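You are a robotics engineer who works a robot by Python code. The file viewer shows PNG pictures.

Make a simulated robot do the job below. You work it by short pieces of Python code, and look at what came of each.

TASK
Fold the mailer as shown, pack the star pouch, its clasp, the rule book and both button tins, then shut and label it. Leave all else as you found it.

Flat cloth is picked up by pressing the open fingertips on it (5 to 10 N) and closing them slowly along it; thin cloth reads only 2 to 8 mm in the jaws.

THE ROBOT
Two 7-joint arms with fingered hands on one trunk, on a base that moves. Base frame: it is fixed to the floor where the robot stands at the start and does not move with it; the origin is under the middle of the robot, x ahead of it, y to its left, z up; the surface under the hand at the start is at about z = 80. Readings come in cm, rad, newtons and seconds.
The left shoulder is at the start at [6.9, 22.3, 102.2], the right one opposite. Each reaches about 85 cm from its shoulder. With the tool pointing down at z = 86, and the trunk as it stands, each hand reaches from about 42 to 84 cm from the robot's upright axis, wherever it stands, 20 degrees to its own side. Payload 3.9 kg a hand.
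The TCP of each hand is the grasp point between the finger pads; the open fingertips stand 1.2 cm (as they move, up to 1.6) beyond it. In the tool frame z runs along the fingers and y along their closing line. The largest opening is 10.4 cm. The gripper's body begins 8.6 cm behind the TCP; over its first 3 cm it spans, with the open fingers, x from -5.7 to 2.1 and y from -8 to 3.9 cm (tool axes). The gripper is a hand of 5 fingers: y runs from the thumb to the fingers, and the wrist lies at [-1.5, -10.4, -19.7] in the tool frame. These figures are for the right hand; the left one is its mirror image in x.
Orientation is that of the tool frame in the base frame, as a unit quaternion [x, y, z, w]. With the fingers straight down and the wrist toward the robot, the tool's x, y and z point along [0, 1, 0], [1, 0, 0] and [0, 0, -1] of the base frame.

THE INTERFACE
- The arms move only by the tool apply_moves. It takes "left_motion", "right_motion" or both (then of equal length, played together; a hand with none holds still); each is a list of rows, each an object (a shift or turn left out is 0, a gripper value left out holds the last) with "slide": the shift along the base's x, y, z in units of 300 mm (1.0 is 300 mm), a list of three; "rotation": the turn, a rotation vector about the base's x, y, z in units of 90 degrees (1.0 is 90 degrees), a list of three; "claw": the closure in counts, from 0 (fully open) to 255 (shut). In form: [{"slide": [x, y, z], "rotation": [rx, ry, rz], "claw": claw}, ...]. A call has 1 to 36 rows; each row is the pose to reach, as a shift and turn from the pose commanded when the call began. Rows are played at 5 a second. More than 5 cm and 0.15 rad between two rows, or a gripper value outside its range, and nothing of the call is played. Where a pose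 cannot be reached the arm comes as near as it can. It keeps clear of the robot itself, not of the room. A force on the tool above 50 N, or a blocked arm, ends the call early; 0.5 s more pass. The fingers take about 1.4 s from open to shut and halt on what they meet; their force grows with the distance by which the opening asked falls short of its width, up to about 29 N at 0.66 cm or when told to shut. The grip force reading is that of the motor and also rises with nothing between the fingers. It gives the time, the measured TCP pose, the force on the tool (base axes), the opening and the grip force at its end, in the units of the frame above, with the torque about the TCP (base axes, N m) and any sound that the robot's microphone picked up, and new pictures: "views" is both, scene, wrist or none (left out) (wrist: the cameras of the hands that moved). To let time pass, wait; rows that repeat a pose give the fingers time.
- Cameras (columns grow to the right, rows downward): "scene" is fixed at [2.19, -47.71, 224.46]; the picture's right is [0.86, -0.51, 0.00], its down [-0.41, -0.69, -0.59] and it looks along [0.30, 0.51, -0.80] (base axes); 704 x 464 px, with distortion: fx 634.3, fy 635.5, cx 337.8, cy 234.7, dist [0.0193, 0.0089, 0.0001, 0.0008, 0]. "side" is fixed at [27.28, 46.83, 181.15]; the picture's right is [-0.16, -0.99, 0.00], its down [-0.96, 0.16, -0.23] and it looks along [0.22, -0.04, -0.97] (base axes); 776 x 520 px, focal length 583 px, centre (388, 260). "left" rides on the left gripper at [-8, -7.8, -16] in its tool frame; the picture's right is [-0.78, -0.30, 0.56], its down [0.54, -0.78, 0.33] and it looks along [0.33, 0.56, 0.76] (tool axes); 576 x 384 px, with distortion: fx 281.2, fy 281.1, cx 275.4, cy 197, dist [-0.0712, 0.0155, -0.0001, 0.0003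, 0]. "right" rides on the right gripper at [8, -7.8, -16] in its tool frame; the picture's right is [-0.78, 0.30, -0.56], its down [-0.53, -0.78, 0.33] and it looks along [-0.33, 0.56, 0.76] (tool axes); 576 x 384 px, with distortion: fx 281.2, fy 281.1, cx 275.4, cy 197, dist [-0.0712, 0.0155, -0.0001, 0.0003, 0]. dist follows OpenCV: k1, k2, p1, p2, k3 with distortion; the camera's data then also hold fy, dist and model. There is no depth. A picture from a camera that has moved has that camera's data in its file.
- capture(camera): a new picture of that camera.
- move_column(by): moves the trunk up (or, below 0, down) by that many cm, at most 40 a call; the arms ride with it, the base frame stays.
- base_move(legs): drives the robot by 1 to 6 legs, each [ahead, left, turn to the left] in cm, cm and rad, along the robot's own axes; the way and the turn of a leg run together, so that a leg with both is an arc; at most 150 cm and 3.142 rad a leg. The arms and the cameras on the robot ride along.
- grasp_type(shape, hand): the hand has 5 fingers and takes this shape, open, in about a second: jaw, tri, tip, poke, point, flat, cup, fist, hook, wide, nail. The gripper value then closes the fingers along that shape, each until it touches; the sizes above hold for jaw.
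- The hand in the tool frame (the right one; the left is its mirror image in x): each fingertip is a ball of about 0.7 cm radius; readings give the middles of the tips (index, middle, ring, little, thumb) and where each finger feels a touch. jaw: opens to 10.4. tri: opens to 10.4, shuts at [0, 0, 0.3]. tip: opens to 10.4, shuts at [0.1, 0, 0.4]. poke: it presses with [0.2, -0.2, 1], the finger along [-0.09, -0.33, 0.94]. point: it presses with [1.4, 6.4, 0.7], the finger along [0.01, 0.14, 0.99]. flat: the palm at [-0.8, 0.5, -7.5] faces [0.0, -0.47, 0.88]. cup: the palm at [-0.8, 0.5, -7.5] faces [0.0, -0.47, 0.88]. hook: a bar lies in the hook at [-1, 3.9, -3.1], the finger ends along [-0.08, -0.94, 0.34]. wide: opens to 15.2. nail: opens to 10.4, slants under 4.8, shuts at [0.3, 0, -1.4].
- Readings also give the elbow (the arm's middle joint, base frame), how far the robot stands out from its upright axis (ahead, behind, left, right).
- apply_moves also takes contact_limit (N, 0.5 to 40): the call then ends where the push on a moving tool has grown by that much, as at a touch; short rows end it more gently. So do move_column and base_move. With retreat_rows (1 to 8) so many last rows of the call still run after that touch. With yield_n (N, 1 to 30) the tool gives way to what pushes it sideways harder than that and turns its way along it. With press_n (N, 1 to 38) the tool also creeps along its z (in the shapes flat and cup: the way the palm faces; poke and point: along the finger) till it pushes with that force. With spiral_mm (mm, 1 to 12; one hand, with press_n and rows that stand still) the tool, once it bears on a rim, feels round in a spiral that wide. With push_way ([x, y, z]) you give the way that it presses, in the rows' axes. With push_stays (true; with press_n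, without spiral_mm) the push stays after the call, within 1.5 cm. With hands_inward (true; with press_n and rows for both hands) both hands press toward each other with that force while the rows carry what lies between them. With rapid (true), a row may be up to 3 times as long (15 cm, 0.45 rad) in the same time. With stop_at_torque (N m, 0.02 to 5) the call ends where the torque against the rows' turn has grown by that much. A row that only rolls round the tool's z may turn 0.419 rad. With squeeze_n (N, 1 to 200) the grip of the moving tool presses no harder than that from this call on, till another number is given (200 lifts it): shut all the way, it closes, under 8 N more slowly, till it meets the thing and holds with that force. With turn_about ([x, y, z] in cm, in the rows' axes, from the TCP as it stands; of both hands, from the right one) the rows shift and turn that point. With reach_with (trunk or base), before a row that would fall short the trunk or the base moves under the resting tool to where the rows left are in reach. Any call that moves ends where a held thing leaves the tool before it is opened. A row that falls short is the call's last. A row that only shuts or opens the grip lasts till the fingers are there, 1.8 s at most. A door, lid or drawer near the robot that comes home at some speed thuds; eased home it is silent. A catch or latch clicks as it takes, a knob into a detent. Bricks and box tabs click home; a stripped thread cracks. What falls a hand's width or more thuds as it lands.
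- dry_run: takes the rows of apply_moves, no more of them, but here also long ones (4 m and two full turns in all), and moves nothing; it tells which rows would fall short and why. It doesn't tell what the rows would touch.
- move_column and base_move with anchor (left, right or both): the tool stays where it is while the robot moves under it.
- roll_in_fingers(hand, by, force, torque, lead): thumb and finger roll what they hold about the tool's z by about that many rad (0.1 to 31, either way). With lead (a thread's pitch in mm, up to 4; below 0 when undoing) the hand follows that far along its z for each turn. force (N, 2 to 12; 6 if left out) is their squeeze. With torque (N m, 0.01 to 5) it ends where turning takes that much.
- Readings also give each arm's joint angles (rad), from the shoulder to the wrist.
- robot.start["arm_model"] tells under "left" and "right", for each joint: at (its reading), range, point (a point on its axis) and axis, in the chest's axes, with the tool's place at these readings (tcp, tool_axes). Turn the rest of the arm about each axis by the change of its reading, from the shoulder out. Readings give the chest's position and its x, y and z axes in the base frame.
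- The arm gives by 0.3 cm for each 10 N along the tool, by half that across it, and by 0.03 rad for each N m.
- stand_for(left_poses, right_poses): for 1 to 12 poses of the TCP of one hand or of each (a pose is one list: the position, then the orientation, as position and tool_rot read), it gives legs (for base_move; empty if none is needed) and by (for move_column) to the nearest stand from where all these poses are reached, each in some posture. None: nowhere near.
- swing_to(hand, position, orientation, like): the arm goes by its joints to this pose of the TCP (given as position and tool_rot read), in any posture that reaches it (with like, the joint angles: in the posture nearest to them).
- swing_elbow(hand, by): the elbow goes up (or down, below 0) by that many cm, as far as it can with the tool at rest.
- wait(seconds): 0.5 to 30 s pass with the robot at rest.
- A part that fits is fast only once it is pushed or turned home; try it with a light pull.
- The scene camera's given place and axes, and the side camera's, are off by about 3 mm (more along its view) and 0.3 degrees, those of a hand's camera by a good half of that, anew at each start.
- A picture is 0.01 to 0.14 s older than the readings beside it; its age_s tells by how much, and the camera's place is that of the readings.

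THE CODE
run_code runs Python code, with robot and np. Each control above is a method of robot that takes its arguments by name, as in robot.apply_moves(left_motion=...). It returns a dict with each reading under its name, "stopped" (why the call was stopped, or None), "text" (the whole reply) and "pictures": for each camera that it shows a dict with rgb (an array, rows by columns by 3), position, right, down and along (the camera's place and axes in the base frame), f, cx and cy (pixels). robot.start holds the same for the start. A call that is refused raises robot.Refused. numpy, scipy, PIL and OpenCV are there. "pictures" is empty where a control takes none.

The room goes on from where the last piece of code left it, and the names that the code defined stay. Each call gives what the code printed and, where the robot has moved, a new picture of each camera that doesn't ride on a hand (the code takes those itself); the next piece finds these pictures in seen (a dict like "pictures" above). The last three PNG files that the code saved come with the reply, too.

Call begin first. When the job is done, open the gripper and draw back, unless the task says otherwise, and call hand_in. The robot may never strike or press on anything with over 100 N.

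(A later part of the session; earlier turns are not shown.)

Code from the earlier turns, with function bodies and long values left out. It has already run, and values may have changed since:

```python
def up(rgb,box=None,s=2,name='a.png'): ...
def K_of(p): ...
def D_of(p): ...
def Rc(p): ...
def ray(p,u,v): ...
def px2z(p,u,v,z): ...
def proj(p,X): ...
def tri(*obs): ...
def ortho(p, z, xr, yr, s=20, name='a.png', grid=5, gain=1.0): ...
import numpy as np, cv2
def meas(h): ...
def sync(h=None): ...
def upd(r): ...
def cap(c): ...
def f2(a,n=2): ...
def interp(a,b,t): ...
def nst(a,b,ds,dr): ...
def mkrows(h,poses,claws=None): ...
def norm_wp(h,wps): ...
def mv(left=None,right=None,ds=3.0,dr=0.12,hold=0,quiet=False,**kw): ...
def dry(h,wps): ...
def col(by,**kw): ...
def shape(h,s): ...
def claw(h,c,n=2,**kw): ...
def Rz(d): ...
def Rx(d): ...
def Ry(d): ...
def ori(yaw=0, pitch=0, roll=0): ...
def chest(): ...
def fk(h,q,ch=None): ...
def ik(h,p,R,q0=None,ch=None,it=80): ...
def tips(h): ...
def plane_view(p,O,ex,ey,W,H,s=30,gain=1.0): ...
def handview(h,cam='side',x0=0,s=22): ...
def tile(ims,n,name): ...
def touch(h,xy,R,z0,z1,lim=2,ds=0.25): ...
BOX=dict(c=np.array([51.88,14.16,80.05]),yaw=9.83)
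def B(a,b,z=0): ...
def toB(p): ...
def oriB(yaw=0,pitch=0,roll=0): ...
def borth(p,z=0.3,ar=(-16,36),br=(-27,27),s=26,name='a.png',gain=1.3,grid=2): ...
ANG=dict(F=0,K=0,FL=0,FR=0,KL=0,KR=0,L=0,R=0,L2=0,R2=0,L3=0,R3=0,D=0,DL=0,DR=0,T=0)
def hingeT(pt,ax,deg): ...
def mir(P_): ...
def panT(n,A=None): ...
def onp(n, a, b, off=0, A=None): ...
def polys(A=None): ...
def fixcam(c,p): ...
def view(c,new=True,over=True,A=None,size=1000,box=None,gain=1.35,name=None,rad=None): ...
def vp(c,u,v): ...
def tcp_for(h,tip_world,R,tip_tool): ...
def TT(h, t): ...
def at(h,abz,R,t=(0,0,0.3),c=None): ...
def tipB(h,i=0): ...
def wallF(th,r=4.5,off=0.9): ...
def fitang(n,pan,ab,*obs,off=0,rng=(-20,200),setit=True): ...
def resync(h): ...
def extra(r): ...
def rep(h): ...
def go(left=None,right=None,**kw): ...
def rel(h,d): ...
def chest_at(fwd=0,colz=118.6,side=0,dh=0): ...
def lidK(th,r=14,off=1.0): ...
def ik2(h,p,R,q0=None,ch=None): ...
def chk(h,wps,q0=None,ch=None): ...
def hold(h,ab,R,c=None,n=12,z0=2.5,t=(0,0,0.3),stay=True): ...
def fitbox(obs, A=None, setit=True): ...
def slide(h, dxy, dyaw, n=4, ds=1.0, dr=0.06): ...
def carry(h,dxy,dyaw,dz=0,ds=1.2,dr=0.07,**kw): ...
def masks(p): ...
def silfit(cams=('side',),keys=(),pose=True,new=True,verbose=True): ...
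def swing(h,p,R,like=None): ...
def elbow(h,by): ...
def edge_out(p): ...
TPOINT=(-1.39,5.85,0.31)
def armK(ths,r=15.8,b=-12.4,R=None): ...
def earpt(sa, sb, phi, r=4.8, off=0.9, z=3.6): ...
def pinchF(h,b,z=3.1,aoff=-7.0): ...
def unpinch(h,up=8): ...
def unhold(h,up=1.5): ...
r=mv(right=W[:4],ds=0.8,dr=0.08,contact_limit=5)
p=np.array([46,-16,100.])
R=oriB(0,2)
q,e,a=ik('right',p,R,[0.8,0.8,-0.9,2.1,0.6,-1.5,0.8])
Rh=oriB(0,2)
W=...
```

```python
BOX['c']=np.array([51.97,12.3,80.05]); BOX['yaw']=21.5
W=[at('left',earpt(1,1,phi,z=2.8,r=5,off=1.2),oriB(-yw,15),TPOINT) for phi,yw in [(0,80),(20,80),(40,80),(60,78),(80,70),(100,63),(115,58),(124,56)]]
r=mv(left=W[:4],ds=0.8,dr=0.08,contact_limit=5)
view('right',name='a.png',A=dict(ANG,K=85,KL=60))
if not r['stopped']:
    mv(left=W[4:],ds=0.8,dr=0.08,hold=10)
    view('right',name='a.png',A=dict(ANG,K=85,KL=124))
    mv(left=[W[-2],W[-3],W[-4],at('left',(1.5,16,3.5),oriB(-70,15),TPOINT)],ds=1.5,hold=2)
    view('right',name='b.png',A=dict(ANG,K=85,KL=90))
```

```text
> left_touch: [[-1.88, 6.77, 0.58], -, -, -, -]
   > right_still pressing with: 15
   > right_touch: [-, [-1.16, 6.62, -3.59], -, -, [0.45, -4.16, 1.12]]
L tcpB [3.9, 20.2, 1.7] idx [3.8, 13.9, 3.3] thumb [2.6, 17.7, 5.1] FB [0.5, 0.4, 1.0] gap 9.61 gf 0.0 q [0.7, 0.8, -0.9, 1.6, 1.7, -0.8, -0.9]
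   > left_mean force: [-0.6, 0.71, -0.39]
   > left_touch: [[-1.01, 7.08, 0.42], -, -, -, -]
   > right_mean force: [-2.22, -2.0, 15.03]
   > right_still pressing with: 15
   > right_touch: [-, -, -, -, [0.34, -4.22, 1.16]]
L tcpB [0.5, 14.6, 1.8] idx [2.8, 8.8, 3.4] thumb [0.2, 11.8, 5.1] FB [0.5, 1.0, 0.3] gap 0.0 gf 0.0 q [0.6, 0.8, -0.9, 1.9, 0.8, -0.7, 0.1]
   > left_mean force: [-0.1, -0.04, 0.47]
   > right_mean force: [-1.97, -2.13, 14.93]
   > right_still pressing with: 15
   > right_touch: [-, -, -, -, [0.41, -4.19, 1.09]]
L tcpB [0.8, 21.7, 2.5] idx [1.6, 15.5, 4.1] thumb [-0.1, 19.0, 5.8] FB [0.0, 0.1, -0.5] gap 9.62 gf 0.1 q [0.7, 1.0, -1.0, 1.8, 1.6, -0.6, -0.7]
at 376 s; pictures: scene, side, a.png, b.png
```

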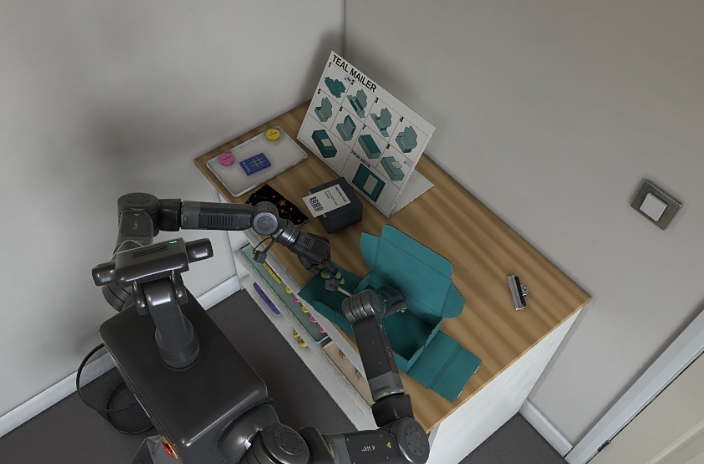

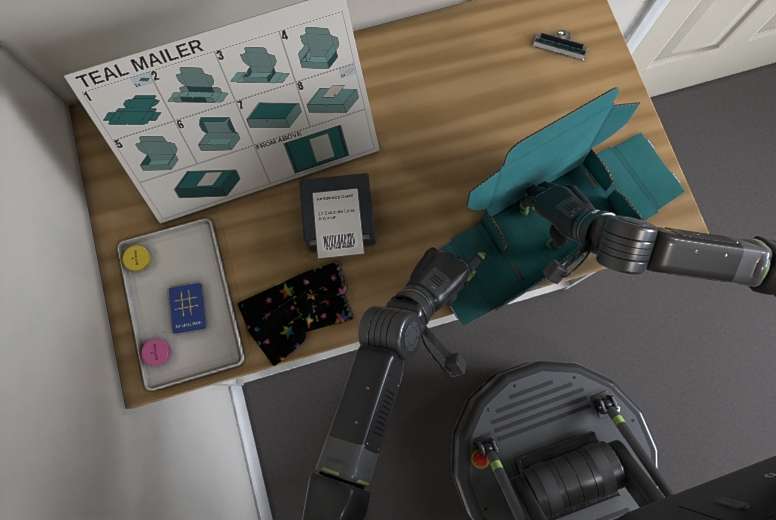

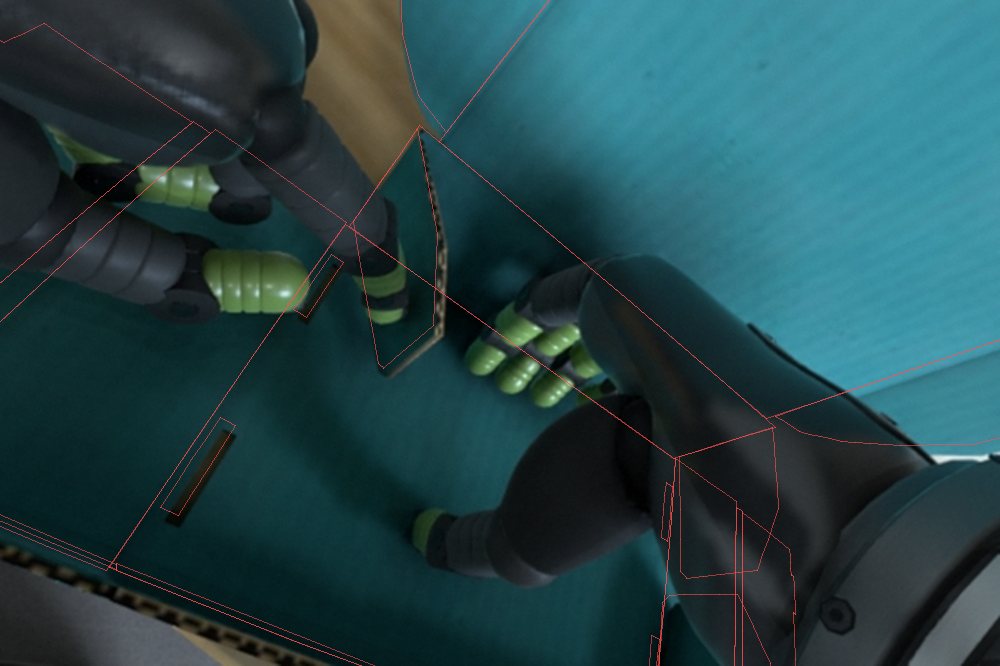

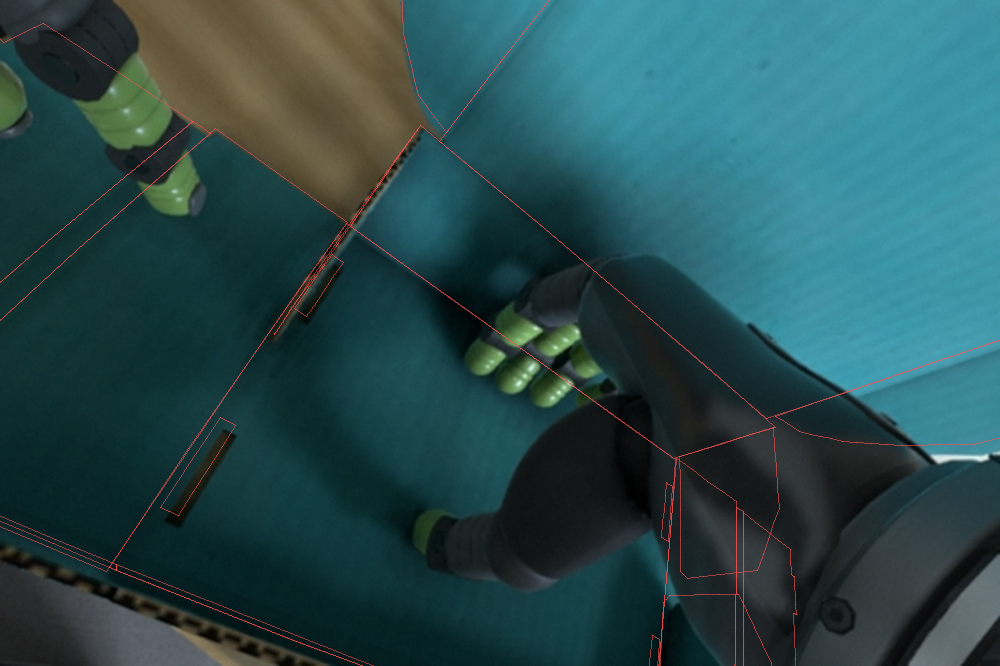

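```python
ANG['KL']=90
unhold('right',1.0)
hold('right',(-2.2,2.8),oriB(0,2),n=15,z0=1.8)
go(left=[at('left',(0,22,4),oriB(-72,15),TPOINT),at('left',(-10.7,21,3.5),oriB(-72,15),TPOINT),at('left',(-10.5,16.2,2.8),oriB(-72,15),TPOINT)],ds=2.5)
view('right',name='a.png',A=dict(ANG,F=86))
W=[at('left',earpt(-1,1,phi,z=2.8,r=5,off=1.2),oriB(-yw,15),TPOINT) for phi,yw in [(0,72),(20,72),(40,72),(60,74),(80,76),(100,78),(115,80),(125,80)]]
r=mv(left=W[:4],ds=0.8,dr=0.08,contact_limit=5)
view('right',name='b.png',A=dict(ANG,F=86,FL=60))
if not r['stopped']:
    mv(left=W[4:],ds=0.8,dr=0.08,hold=10)
    view('right',name='b.png',A=dict(ANG,F=86,FL=125))
    mv(left=[W[-2],W[-3],W[-4],at('left',(-2,17,3.5),oriB(-72,15),TPOINT)],ds=1.5,hold=2)
    view('right',name='c.png',A=dict(ANG,F=86,FL=90))
```

```text
!! right off by 0.86 0.017
   > right_touch: [-, -, -, -, [0.34, -4.19, 1.16]]
   > stopped in row 4 (right hand): the force on the tool changed by as much as was asked; the commanded pose now lies on the row's line, as far along as the tool got
   > left_mean force: [0.17, 0.08, 0.12]
   > right_mean force: [0.27, -1.04, 12.96]
   > right_still pressing with: 15
   > right_touch: [-, -, -, -, [0.24, -4.35, 1.11]]
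R tcpB [-2.2, 2.9, 1.4] idx [1.4, 3.5, 1.1] thumb [-6.0, 2.9, 0.9] FB [1.0, -2.4, 16.4] gap 5.92 gf 0.0 q [0.8, 0.3, -1.1, 1.8, 0.3, -1.4, 1.0]
   > right_still pressing with: 15
   > right_touch: [-, -, -, -, [0.37, -4.13, 1.06]]
L tcpB [-11.3, 22.1, 1.6] idx [-10.8, 15.9, 3.2] thumb [-12.3, 19.5, 4.9] FB [0.1, -0.0, 0.2] gap 9.62 gf 0.1 q [0.4, 1.2, -1.0, 2.1, 1.3, -0.4, -0.4]
   > left_touch: [[-1.05, 6.97, 0.52], -, -, -, -]
   > right_still pressing with: 15
   > right_touch: [-, -, -, -, [0.38, -4.2, 1.08]]
L tcpB [-4.0, 20.4, 1.5] idx [-3.6, 14.2, 3.2] thumb [-5.1, 17.8, 4.8] FB [-0.4, 0.1, -0.6] gap 9.62 gf 0.1 q [0.6, 1.0, -1.0, 1.9, 1.5, -0.6, -0.7]
   > left_mean force: [-0.18, 0.56, -0.06]
   > left_touch: [[-1.78, 6.88, 0.56], -, -, -, -]
   > right_mean force: [-0.33, -3.11, 15.05]
   > right_still pressing with: 15
   > right_touch: [-, -, -, -, [0.45, -4.26, 1.14]]
L tcpB [-2.2, 15.0, 1.6] idx [-2.6, 8.7, 3.2] thumb [-3.6, 12.6, 4.9] FB [-0.2, 1.1, -0.2] gap 0.02 gf 0.1 q [0.7, 0.9, -1.0, 1.8, 1.5, -0.7, -0.7]
   > left_mean force: [0.08, 0.12, 0.42]
   > right_mean force: [-0.09, -3.53, 14.96]
   > right_still pressing with: 15
   > right_touch: [-, -, -, -, [0.38, -4.16, 1.08]]
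L tcpB [-2.4, 22.9, 2.1] idx [-2.0, 16.8, 3.8] thumb [-3.5, 20.3, 5.5] FB [-0.6, -0.1, -0.1] gap 9.6 gf 0.0 q [0.6, 1.1, -0.9, 1.9, 1.6, -0.6, -0.7]
at 393 s; pictures: scene, side, a.png, b.png, c.png
```

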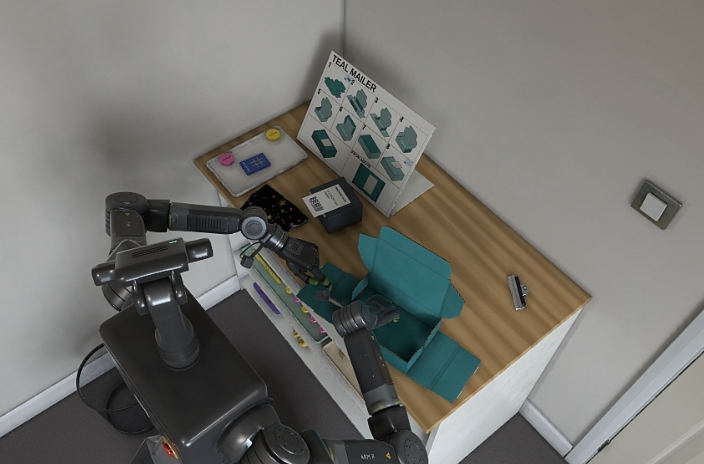

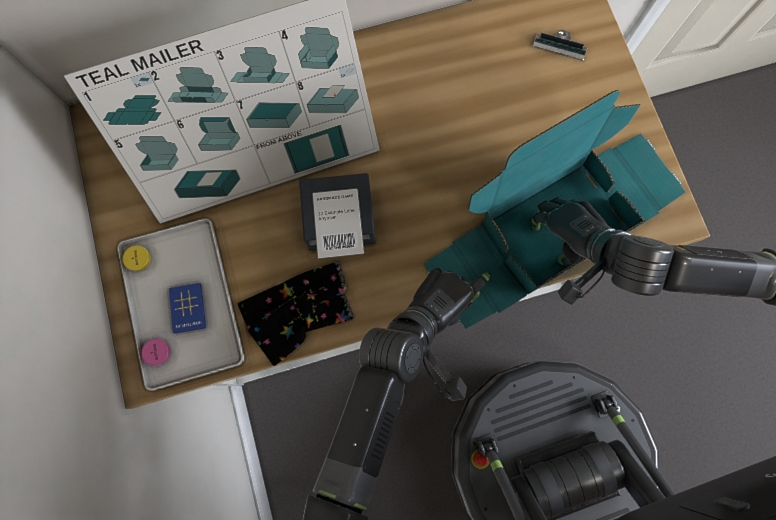

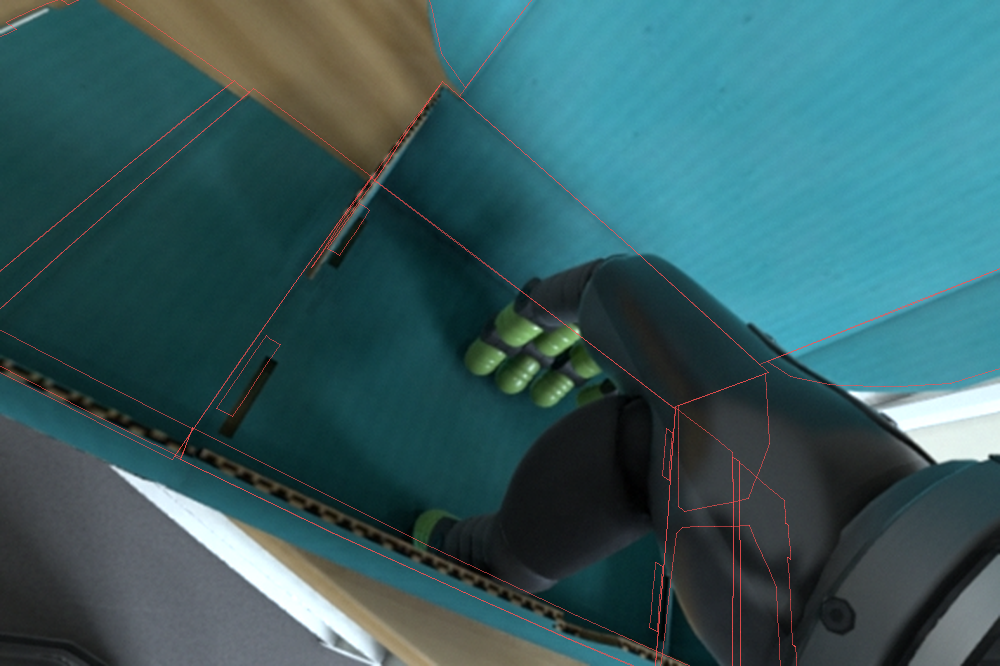

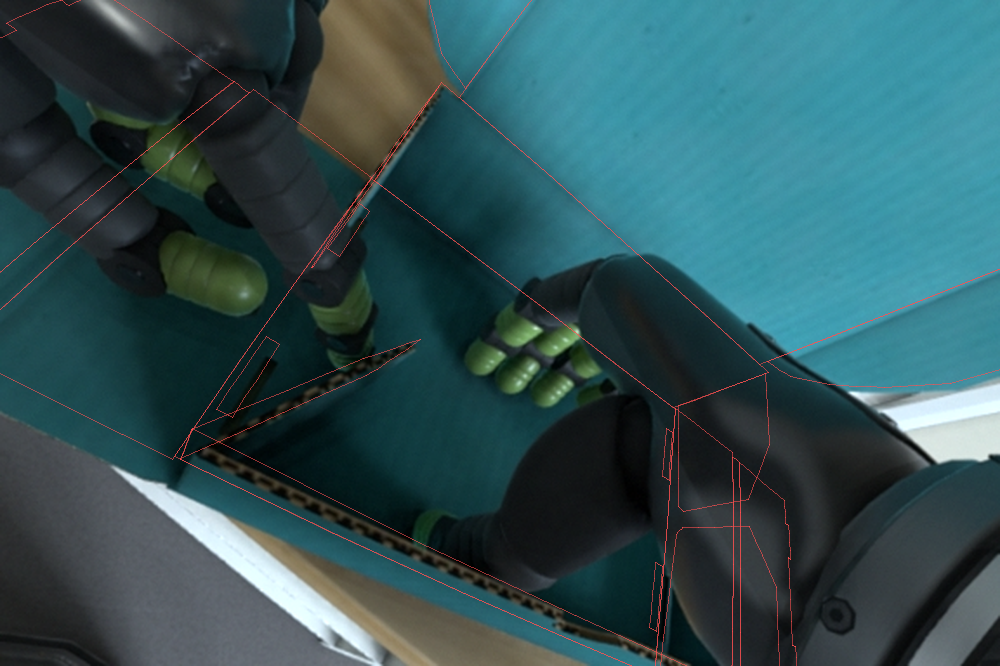

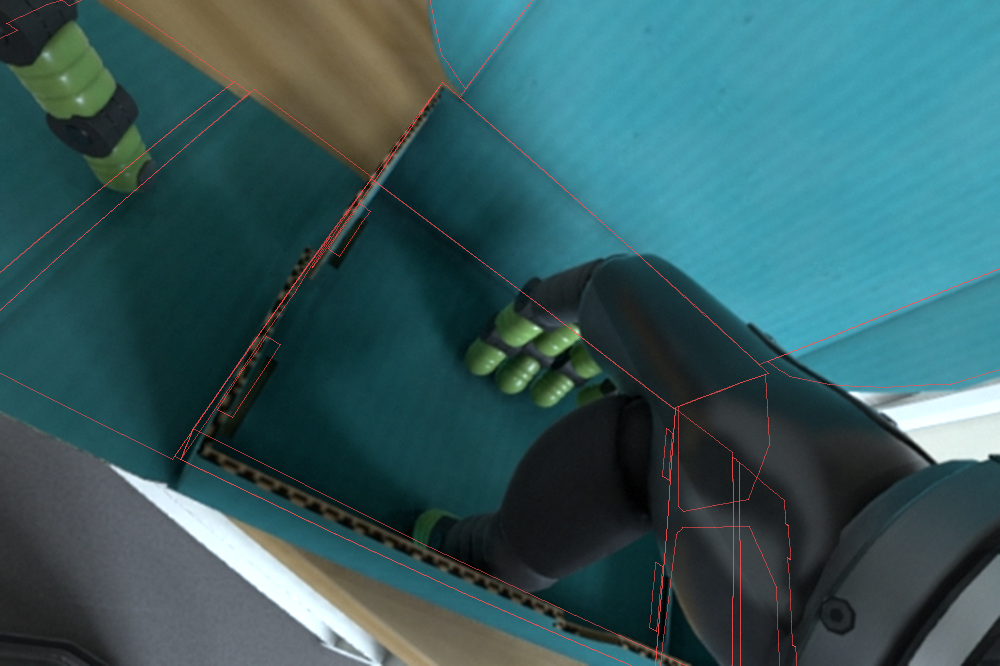

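```python
ANG['FL']=86
go(left=[at('left',(-6,25,9),oriB(-60,25),TPOINT)],ds=3,quiet=True)
unhold('right',2)
go(right=[at('right',(-2,0,10),oriB(0,0))],quiet=True)
pinchF('right',-2.5)
carry('right',(-2.6,-1.2),0,dz=0.15,hold=1)
unpinch('right',7)
silfit(('side',),('K',))
print(edge_out(B(0,0)),edge_out(B(-5.5,21.5)))
Rh=oriB(0,2)
go(right=[at('right',(-0.5,-1.5,10),Rh,c=110)],ds=3,quiet=True)
hold('right',(0,-1.5),Rh,n=16,z0=2.0)
view('side',name='a.png');view('right',name='b.png')
```

```text
!! right off by 0.82 0.014
   > left_mean force: [0.0, -0.05, -0.03]
   > right_mean force: [-0.03, 0.01, 0.07]
   > right_touch: [[0.36, 0.26, 0.27], [-1.09, 0.11, 0.19], [-2.58, -0.14, 0.01], -, [0.0, 0.06, 0.11]]
R tcpB [-7.0, -2.5, 3.6] idx [-6.3, -2.2, 3.3] thumb [-7.4, -2.4, 3.5] FB [0.6, 0.1, -0.7] gap 0.49 gf 29.2 q [0.7, 0.5, -1.1, 2.0, 0.3, -1.5, 1.0]
   > right_touch: [[0.63, 0.33, 0.34], [-0.96, 0.17, 0.27], [-2.53, -0.16, -0.12], -, [0.16, 0.05, 0.03]]
R tcpB [-9.6, -2.8, 3.7] idx [-9.0, -2.2, 3.4] thumb [-10.2, -2.6, 3.7] FB [-0.1, -0.4, -1.3] gap 0.33 gf 28.9 q [0.7, 0.6, -1.1, 2.1, 0.3, -1.5, 1.0]
fit c [50.72, 10.27, 80.05] yaw 12.2 {'K': 86.1} moved [1.35, -0.83, 0.0] -9.3
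(-24.1, -8.0) (-45.0, -0.7)
   > stopped in row 4 (right hand): the force on the tool changed by as much as was asked; the commanded pose now lies on the row's line, as far along as the tool got
   > left_mean force: [0.3, 0.14, -0.34]
   > right_mean force: [0.37, -0.3, 13.51]
   > right_still pressing with: 16
   > right_touch: [-, -, -, -, [0.28, -4.22, 1.08]]
R tcpB [0.1, -1.3, 1.5] idx [3.7, -0.6, 1.2] thumb [-3.7, -1.3, 1.0] FB [0.7, 0.3, 15.8] gap 5.91 gf 0.0 q [0.7, 0.4, -1.1, 1.8, 0.2, -1.4, 1.1]
at 411 s; pictures: scene, side, a.png, b.png
```

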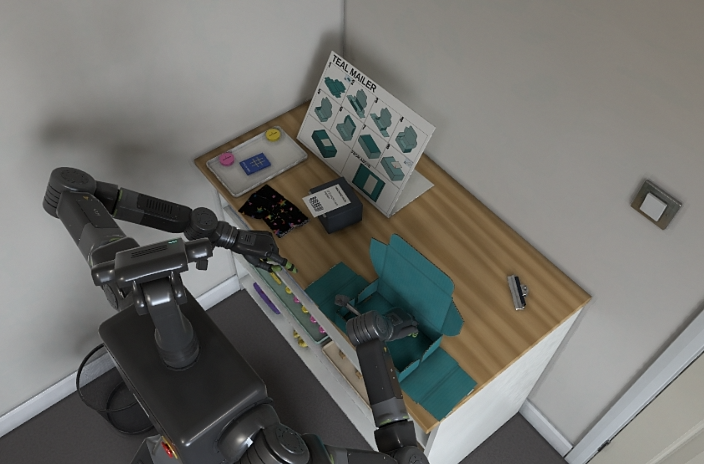

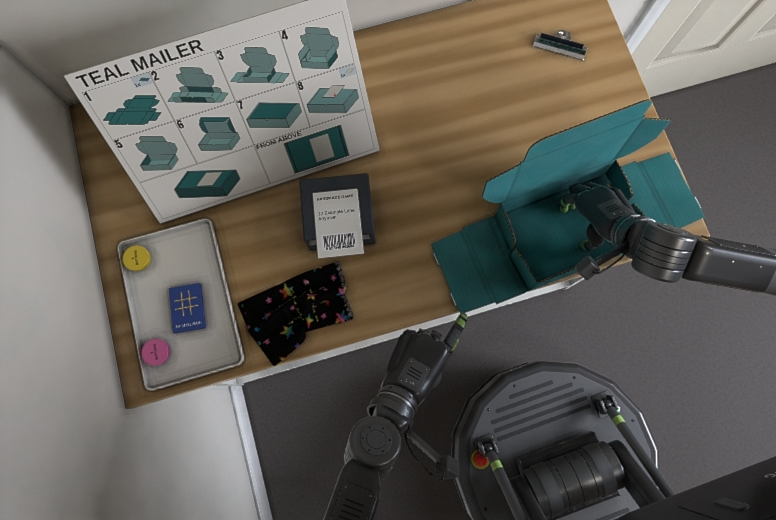

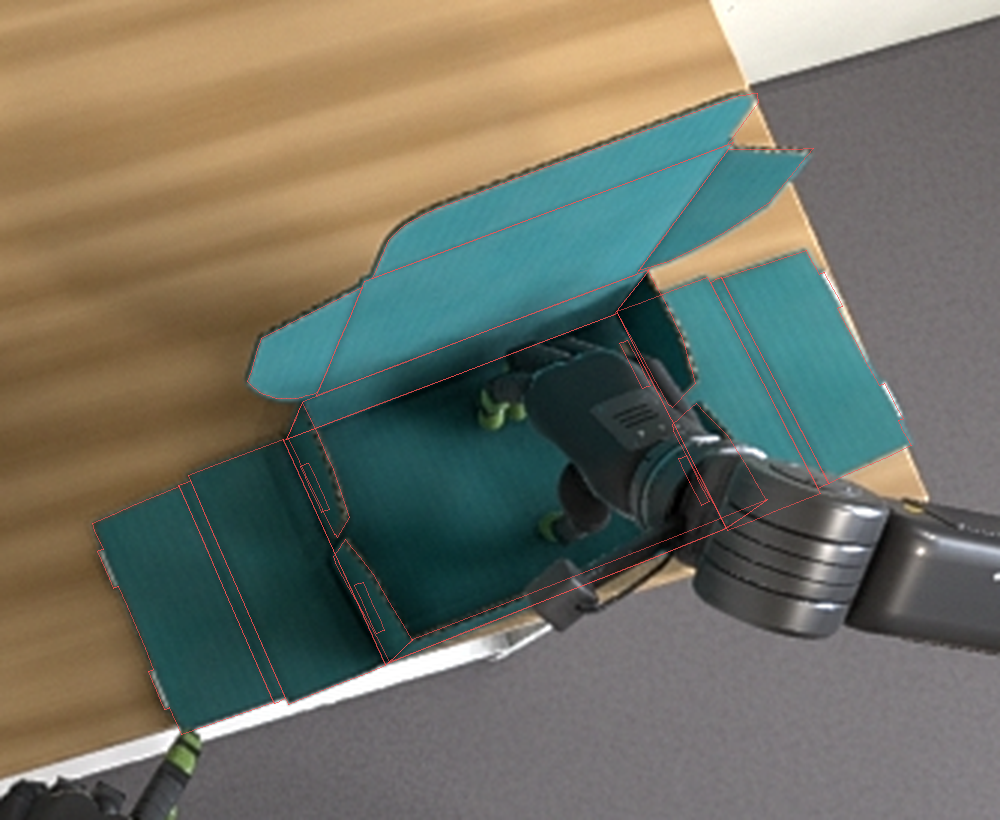

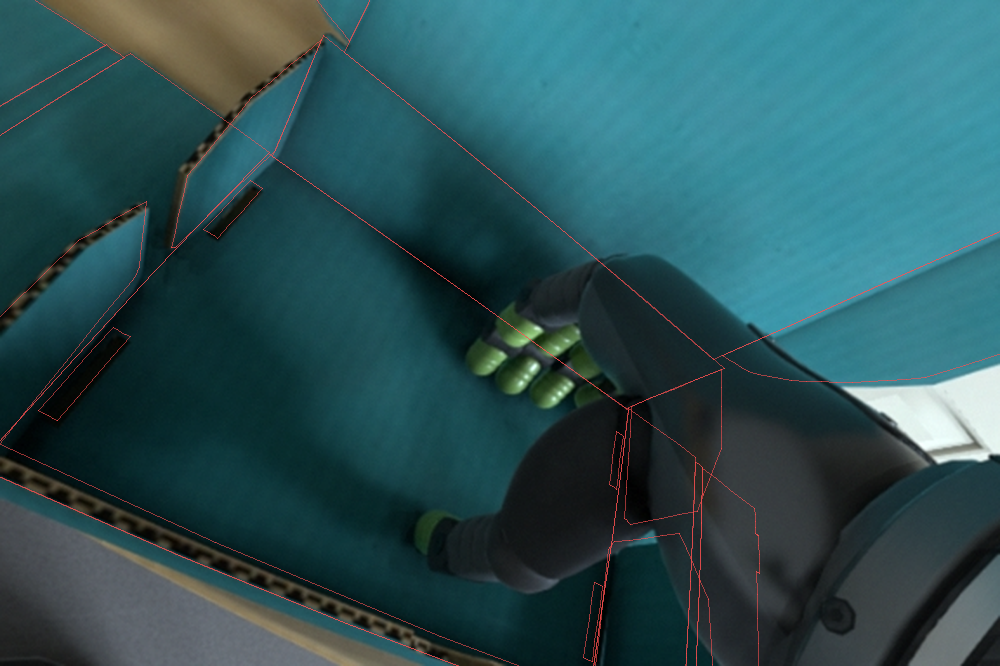

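```python
unhold('right',0.5)
go(right=[at('right',(-1.2,0.2,1.9),oriB(0,0))],quiet=True)
go(right=[at('right',(-6.4,0.2,1.9),oriB(0,0))],ds=0.7)
go(right=[rel('right',(2.0,0,0))],ds=1,quiet=True)
BOX['c']=B(-4,0,0)
silfit(('side',),('K',))
print(edge_out(B(0,0)),edge_out(B(-6,22)),edge_out(B(-6,-22)))
view('side',new=False,name='a.png');view('right',name='b.png')
```

```text
!! right off by 0.93 0.011
R tcpB [-6.4, 0.3, 2.3] idx [-2.8, 0.9, 1.9] thumb [-10.1, 0.3, 2.0] FB [-0.6, 0.5, -0.1] gap 6.0 gf 0.1 q [0.7, 0.4, -1.1, 2.0, 0.2, -1.6, 1.1]
fit c [46.51, 9.32, 80.05] yaw 13.0 {'K': 86.8} moved [-0.3, -0.1, 0.0] 0.7
(-23.6, -3.7) (-44.9, 4.5) (-1.2, 0.0)
at 415 s; pictures: scene, side, a.png, b.png
```

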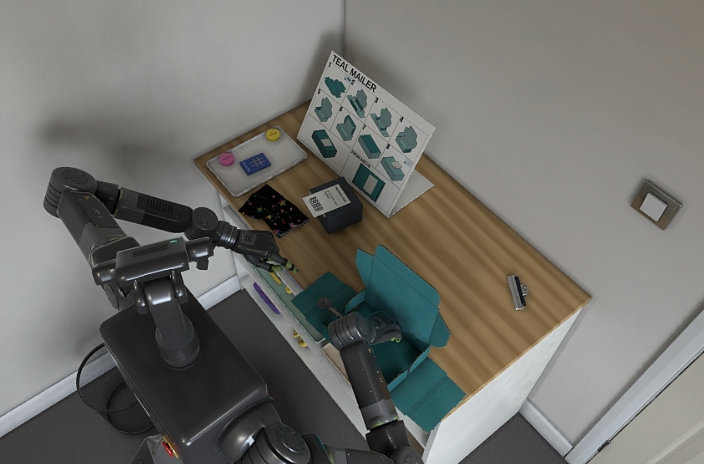

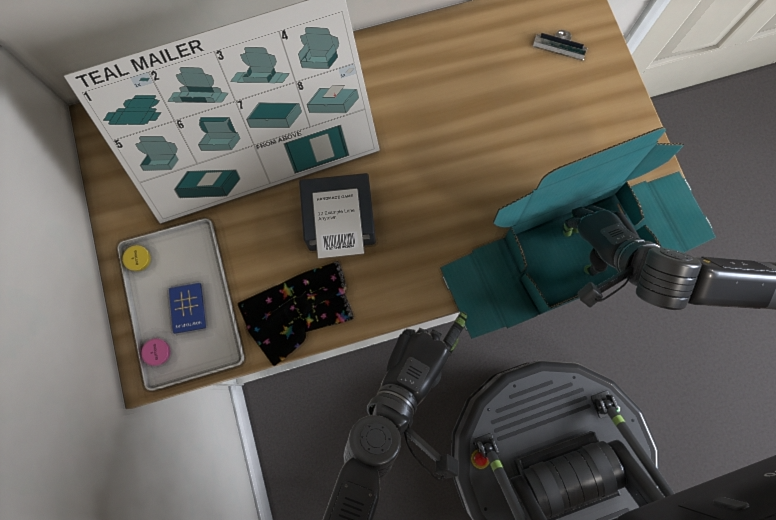

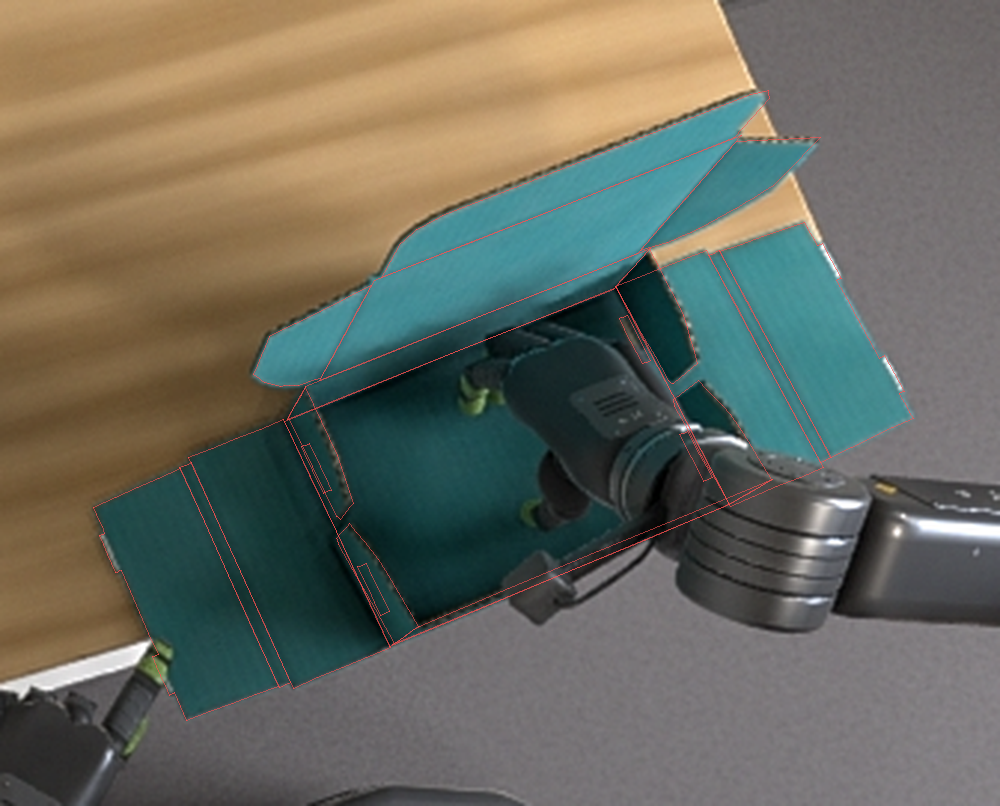

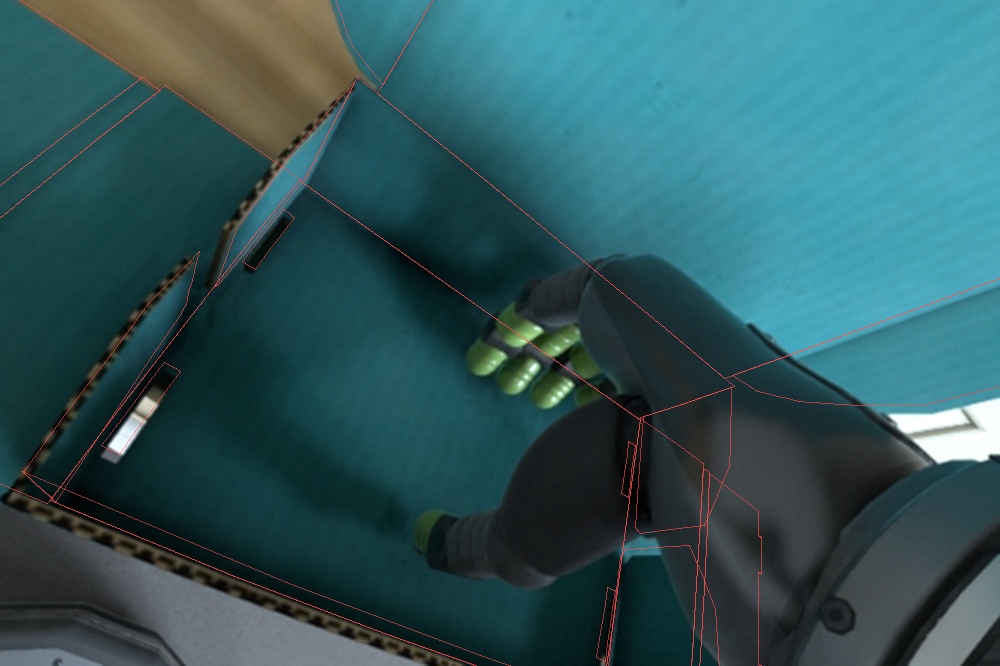

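```python
Rh=oriB(0,2)
go(right=[at('right',(1.0,-1.5,2.5),Rh,c=150)],quiet=True,hold=1)
hold('right',(1.3,-1.5),Rh,n=16,z0=2.0)
Rl=oriB(-45,35)
W=[at('left',(-8,27,6),Rl,TPOINT),at('left',(-9.5,26.5,-2.6),Rl,TPOINT),at('left',(-4.9,21.7,-2.6),Rl,TPOINT)]
chk('left',W)
go(left=W,ds=2)
def sidept(sb,th,r,off=1.0,a=-4.5):
    t=np.radians(th); return (a,sb*(11.2+r*np.cos(t)+off*np.sin(t)),0.2+r*np.sin(t)-off*np.cos(t))
W=[at('left',sidept(1,t,r,a=a),oriB(yw,pt),TPOINT) for t,r,a,yw,pt in [(0,10.3,-4.9,-45,35),(12,10,-4.8,-45,35),(25,9.3,-4.2,-50,35),(38,8.7,-3.3,-58,33),(50,8.2,-2.5,-66,30)]]
mv(left=W,ds=0.8,dr=0.07,hold=2)
view('right',name='a.png',A=dict(ANG,L=50,L2=5,L3=5)); view('left',name='b.png',A=dict(ANG,L=50,L2=5,L3=5))
```

```text
> stopped in row 5 (right hand): the force on the tool changed by as much as was asked; the commanded pose now lies on the row's line, as far along as the tool got
   > left_mean force: [-0.05, 0.04, -0.08]
   > right_mean force: [-1.05, -0.83, 14.18]
   > right_still pressing with: 16
   > right_touch: [-, -, -, -, [0.31, -3.28, 1.22]]
R tcpB [1.4, -1.3, 1.5] idx [4.2, -0.7, 1.2] thumb [-1.6, -1.4, 1.2] FB [-1.3, -1.0, 17.2] gap 4.25 gf 0.1 q [0.7, 0.4, -1.1, 1.9, 0.2, -1.5, 1.1]
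l [-10.5, 31.5, 2.9] err 0.0 0.0 q [-0.8, 1.1, 0.1, 2.1, 2.8, -0.3, -2.1] elb [-13.0, 56.0, 107.0] wr [-24.0, 47.0, 13.0]
l [-12.0, 31.0, -5.7] err 0.0 0.0 q [-0.6, 0.9, -0.1, 1.9, 2.7, -0.4, -2.2] elb [-13.0, 52.0, 101.0] wr [-25.0, 46.0, 4.0]
l [-7.4, 26.2, -5.7] err 0.0 0.0 q [-0.3, 0.9, -0.4, 1.8, 2.7, -0.2, -2.1] elb [-8.0, 53.0, 99.0] wr [-20.0, 41.0, 4.0]
   > left_touch: [[-1.21, 5.88, -4.79], -, -, -, -]
   > right_still pressing with: 16
   > right_touch: [-, -, -, -, [0.46, -3.38, 1.22]]
L tcpB [-7.5, 26.2, -5.7] idx [-4.9, 21.6, -2.1] thumb [-8.1, 24.3, -1.8] FB [-0.2, -1.5, -0.6] gap 9.6 gf 0.0 q [-0.4, 0.8, -0.3, 1.9, 2.3, -0.3, -1.8]
   > left_mean force: [-0.54, 1.7, -1.26]
   > left_touch: [[-1.88, 6.95, -0.27], -, -, -, -]
   > right_mean force: [-1.12, -2.48, 14.88]
   > right_still pressing with: 16
   > right_touch: [-, -, -, -, [0.41, -3.28, 1.16]]
L tcpB [-3.6, 22.7, 3.3] idx [-2.8, 17.1, 6.4] thumb [-4.7, 20.8, 7.0] FB [0.3, 1.2, -0.9] gap 0.0 gf 0.1 q [0.3, 1.1, -0.8, 1.9, 2.2, -0.4, -1.4]
at 427 s; pictures: scene, side, a.png, b.png
```

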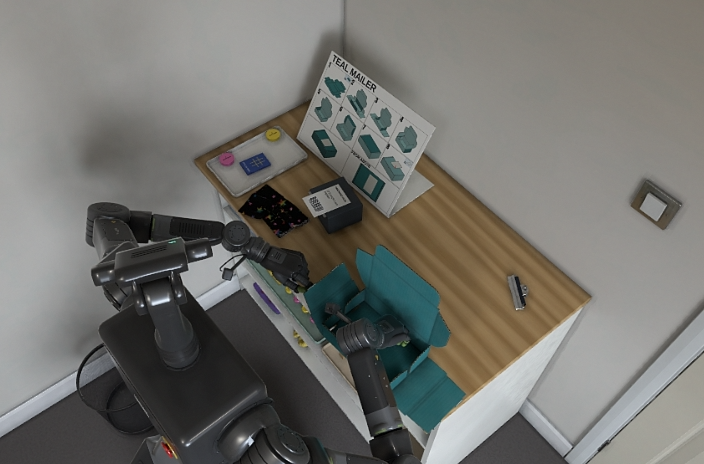

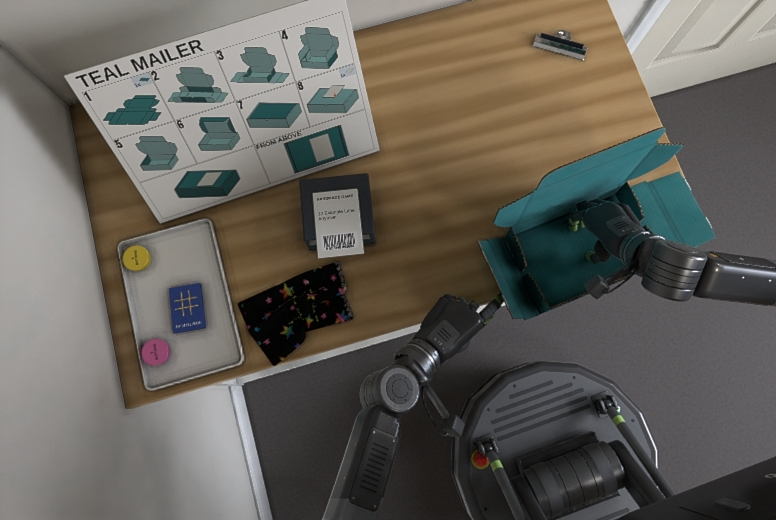

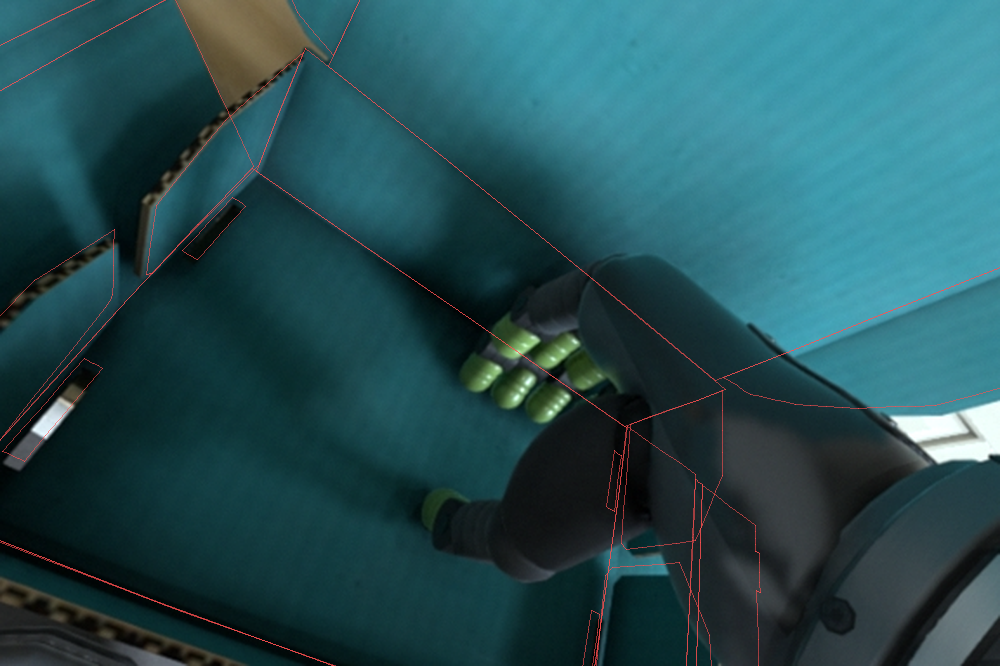

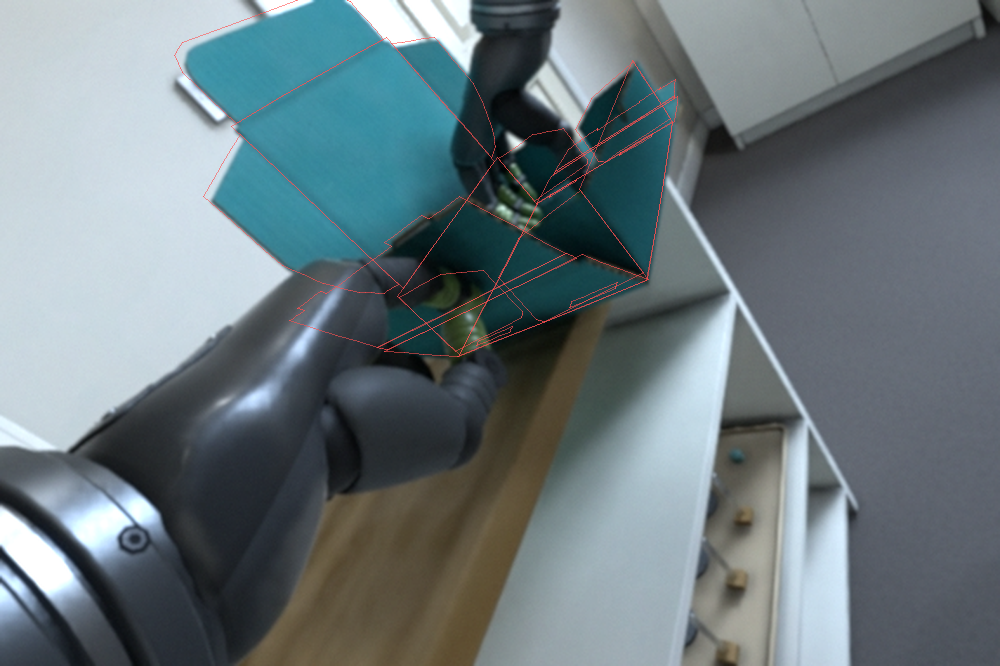

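```python
W=[at('left',sidept(1,t,r,a=a,off=1.25),oriB(yw,pt),TPOINT) for t,r,a,yw,pt in [(62,7,-1.8,-72,30),(75,6,-1,-76,30),(84,5.3,-0.5,-78,30),(90,5.2,-0.5,-78,30)]]
r=mv(left=W,ds=0.6,dr=0.07,contact_limit=7)
r=upd(robot.wait(seconds=3)); extra(r)
view('right',name='a.png',A=dict(ANG,L=90,L2=2,L3=2,KL=90,FL=90)); view('side',name='b.png',A=dict(ANG,L=90,L2=2,L3=2,KL=90,FL=90))
```

```text
> left_touch: [[-1.92, 6.89, 0.42], -, -, -, -]
   > right_still pressing with: 16
   > right_touch: [-, -, -, -, [0.37, -3.23, 1.22]]
   > stopped in row 11 (left hand): the force on the tool changed by as much as was asked; the commanded pose now lies on the row's line, as far along as the tool got
L tcpB [-1.0, 19.0, 3.5] idx [-1.2, 13.3, 6.9] thumb [-2.5, 17.5, 7.3] FB [-2.5, 3.1, 5.6] gap 0.0 gf 0.0 q [0.5, 0.9, -0.8, 1.7, 2.1, -0.7, -1.4]
   > left_mean force: [-4.34, 2.03, 9.13]
   > left_touch: [[-1.83, 6.84, 0.44], -, -, -, -]
   > right_mean force: [-0.48, -2.41, 15.05]
   > right_still pressing with: 16
   > right_touch: [-, -, -, -, [0.47, -3.28, 1.15]]
at 433 s; pictures: scene, side, a.png, b.png
```

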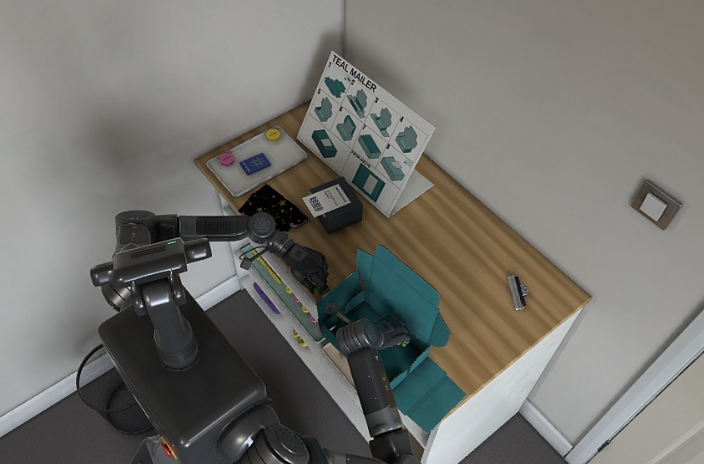

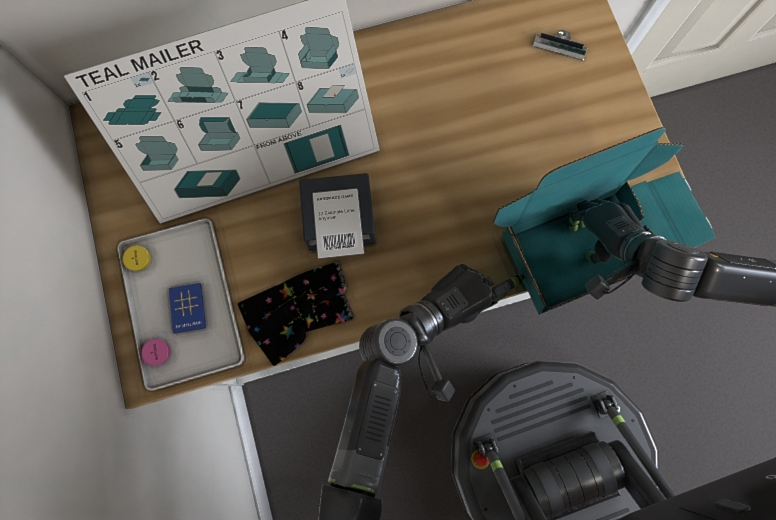

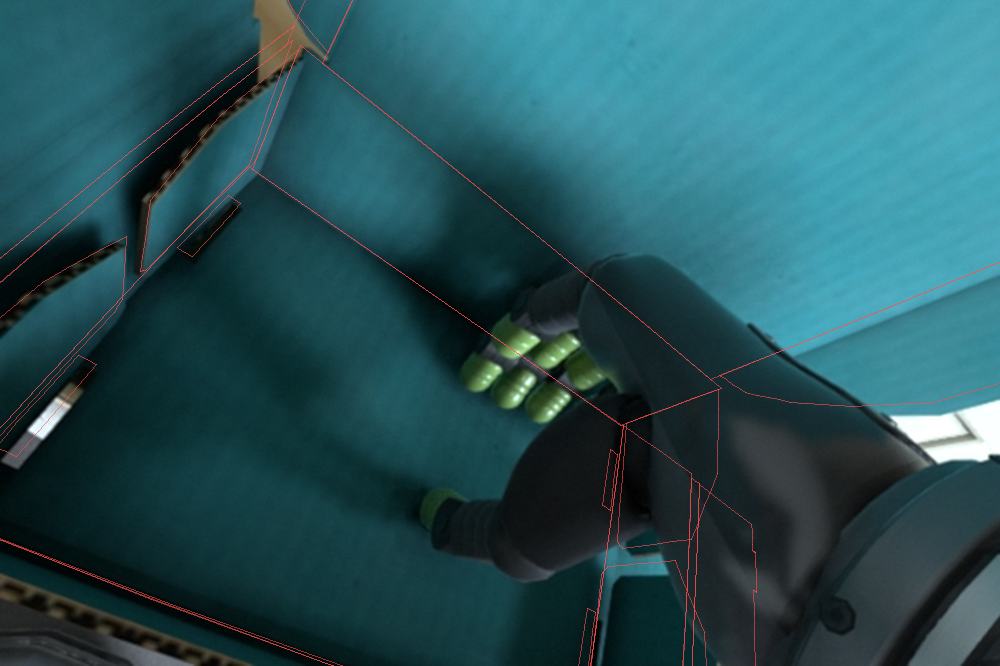

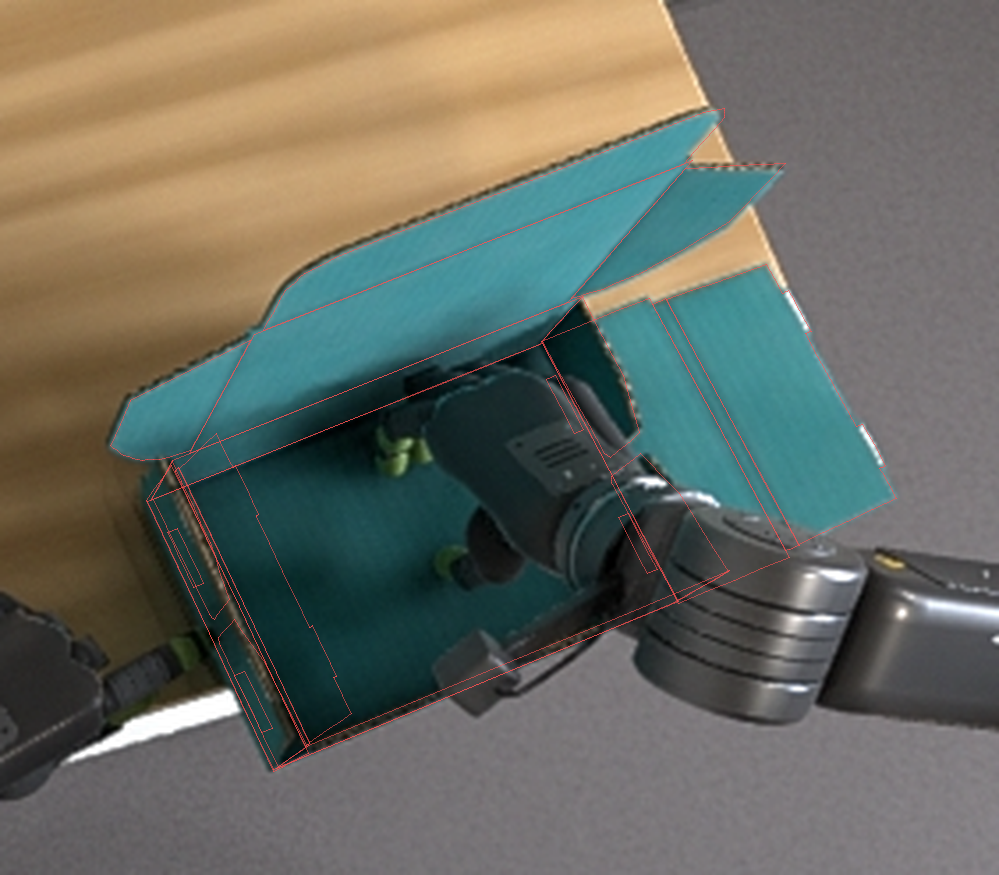

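```python
sync('left')
mv(left=[rel('left',(0,1.0,0.6)),rel('left',(0,3.5,0.6))],ds=0.8)
Rl=oriB(-78,30)
go(left=[at('left',(-0.8,17.5,4.2),Rl,TPOINT)],ds=1)
view('right',name='a.png',A=dict(ANG,L=55,L2=2,L3=2))
W=[at('left',sidept(1,t,4.8,a=-0.8,off=1.25),Rl,TPOINT) for t in (55,65,75,84,90)]
r=mv(left=W,ds=0.6,dr=0.07,contact_limit=8)
r=upd(robot.wait(seconds=3)); extra(r)
view('right',name='b.png',A=dict(ANG,L=90,L2=2,L3=2,KL=90,FL=90)); view('side',name='c.png',A=dict(ANG,L=90,L2=2,L3=2,KL=90,FL=90))
```

```text
> right_still pressing with: 16
   > right_touch: [-, -, -, -, [0.19, -3.23, 1.05]]
L tcpB [-0.8, 22.6, 3.5] idx [-1.0, 17.0, 6.7] thumb [-2.3, 21.0, 7.3] FB [-0.3, 0.8, 0.7] gap 0.0 gf 0.1 q [0.4, 1.0, -0.7, 1.7, 2.2, -0.8, -1.4]
   > right_still pressing with: 16
   > right_touch: [-, -, -, -, [0.35, -3.34, 1.14]]
L tcpB [-0.5, 23.0, 1.4] idx [-0.8, 17.4, 4.6] thumb [-2.0, 21.4, 5.2] FB [0.5, -0.6, 0.0] gap 0.0 gf 0.2 q [0.4, 1.0, -0.7, 1.6, 2.2, -0.8, -1.5]
   > left_touch: [[-1.75, 6.64, 0.64], -, -, -, -]
   > right_still pressing with: 16
   > right_touch: [-, -, -, -, [0.4, -3.22, 1.19]]
L tcpB [-0.5, 18.0, 2.2] idx [-0.7, 12.6, 5.3] thumb [-2.0, 16.4, 6.0] FB [0.5, 3.1, -0.3] gap 9.6 gf 0.1 q [0.5, 0.9, -0.8, 1.7, 2.1, -0.7, -1.4]
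   > left_mean force: [-0.31, 1.57, -0.48]
   > left_touch: [[-1.85, 6.92, 0.55], -, -, -, -]
   > right_mean force: [-1.87, -3.04, 16.27]
   > right_still pressing with: 16
   > right_touch: [-, -, -, -, [0.44, -3.27, 1.2]]
at 442 s; pictures: scene, side, a.png, b.png, c.png
```

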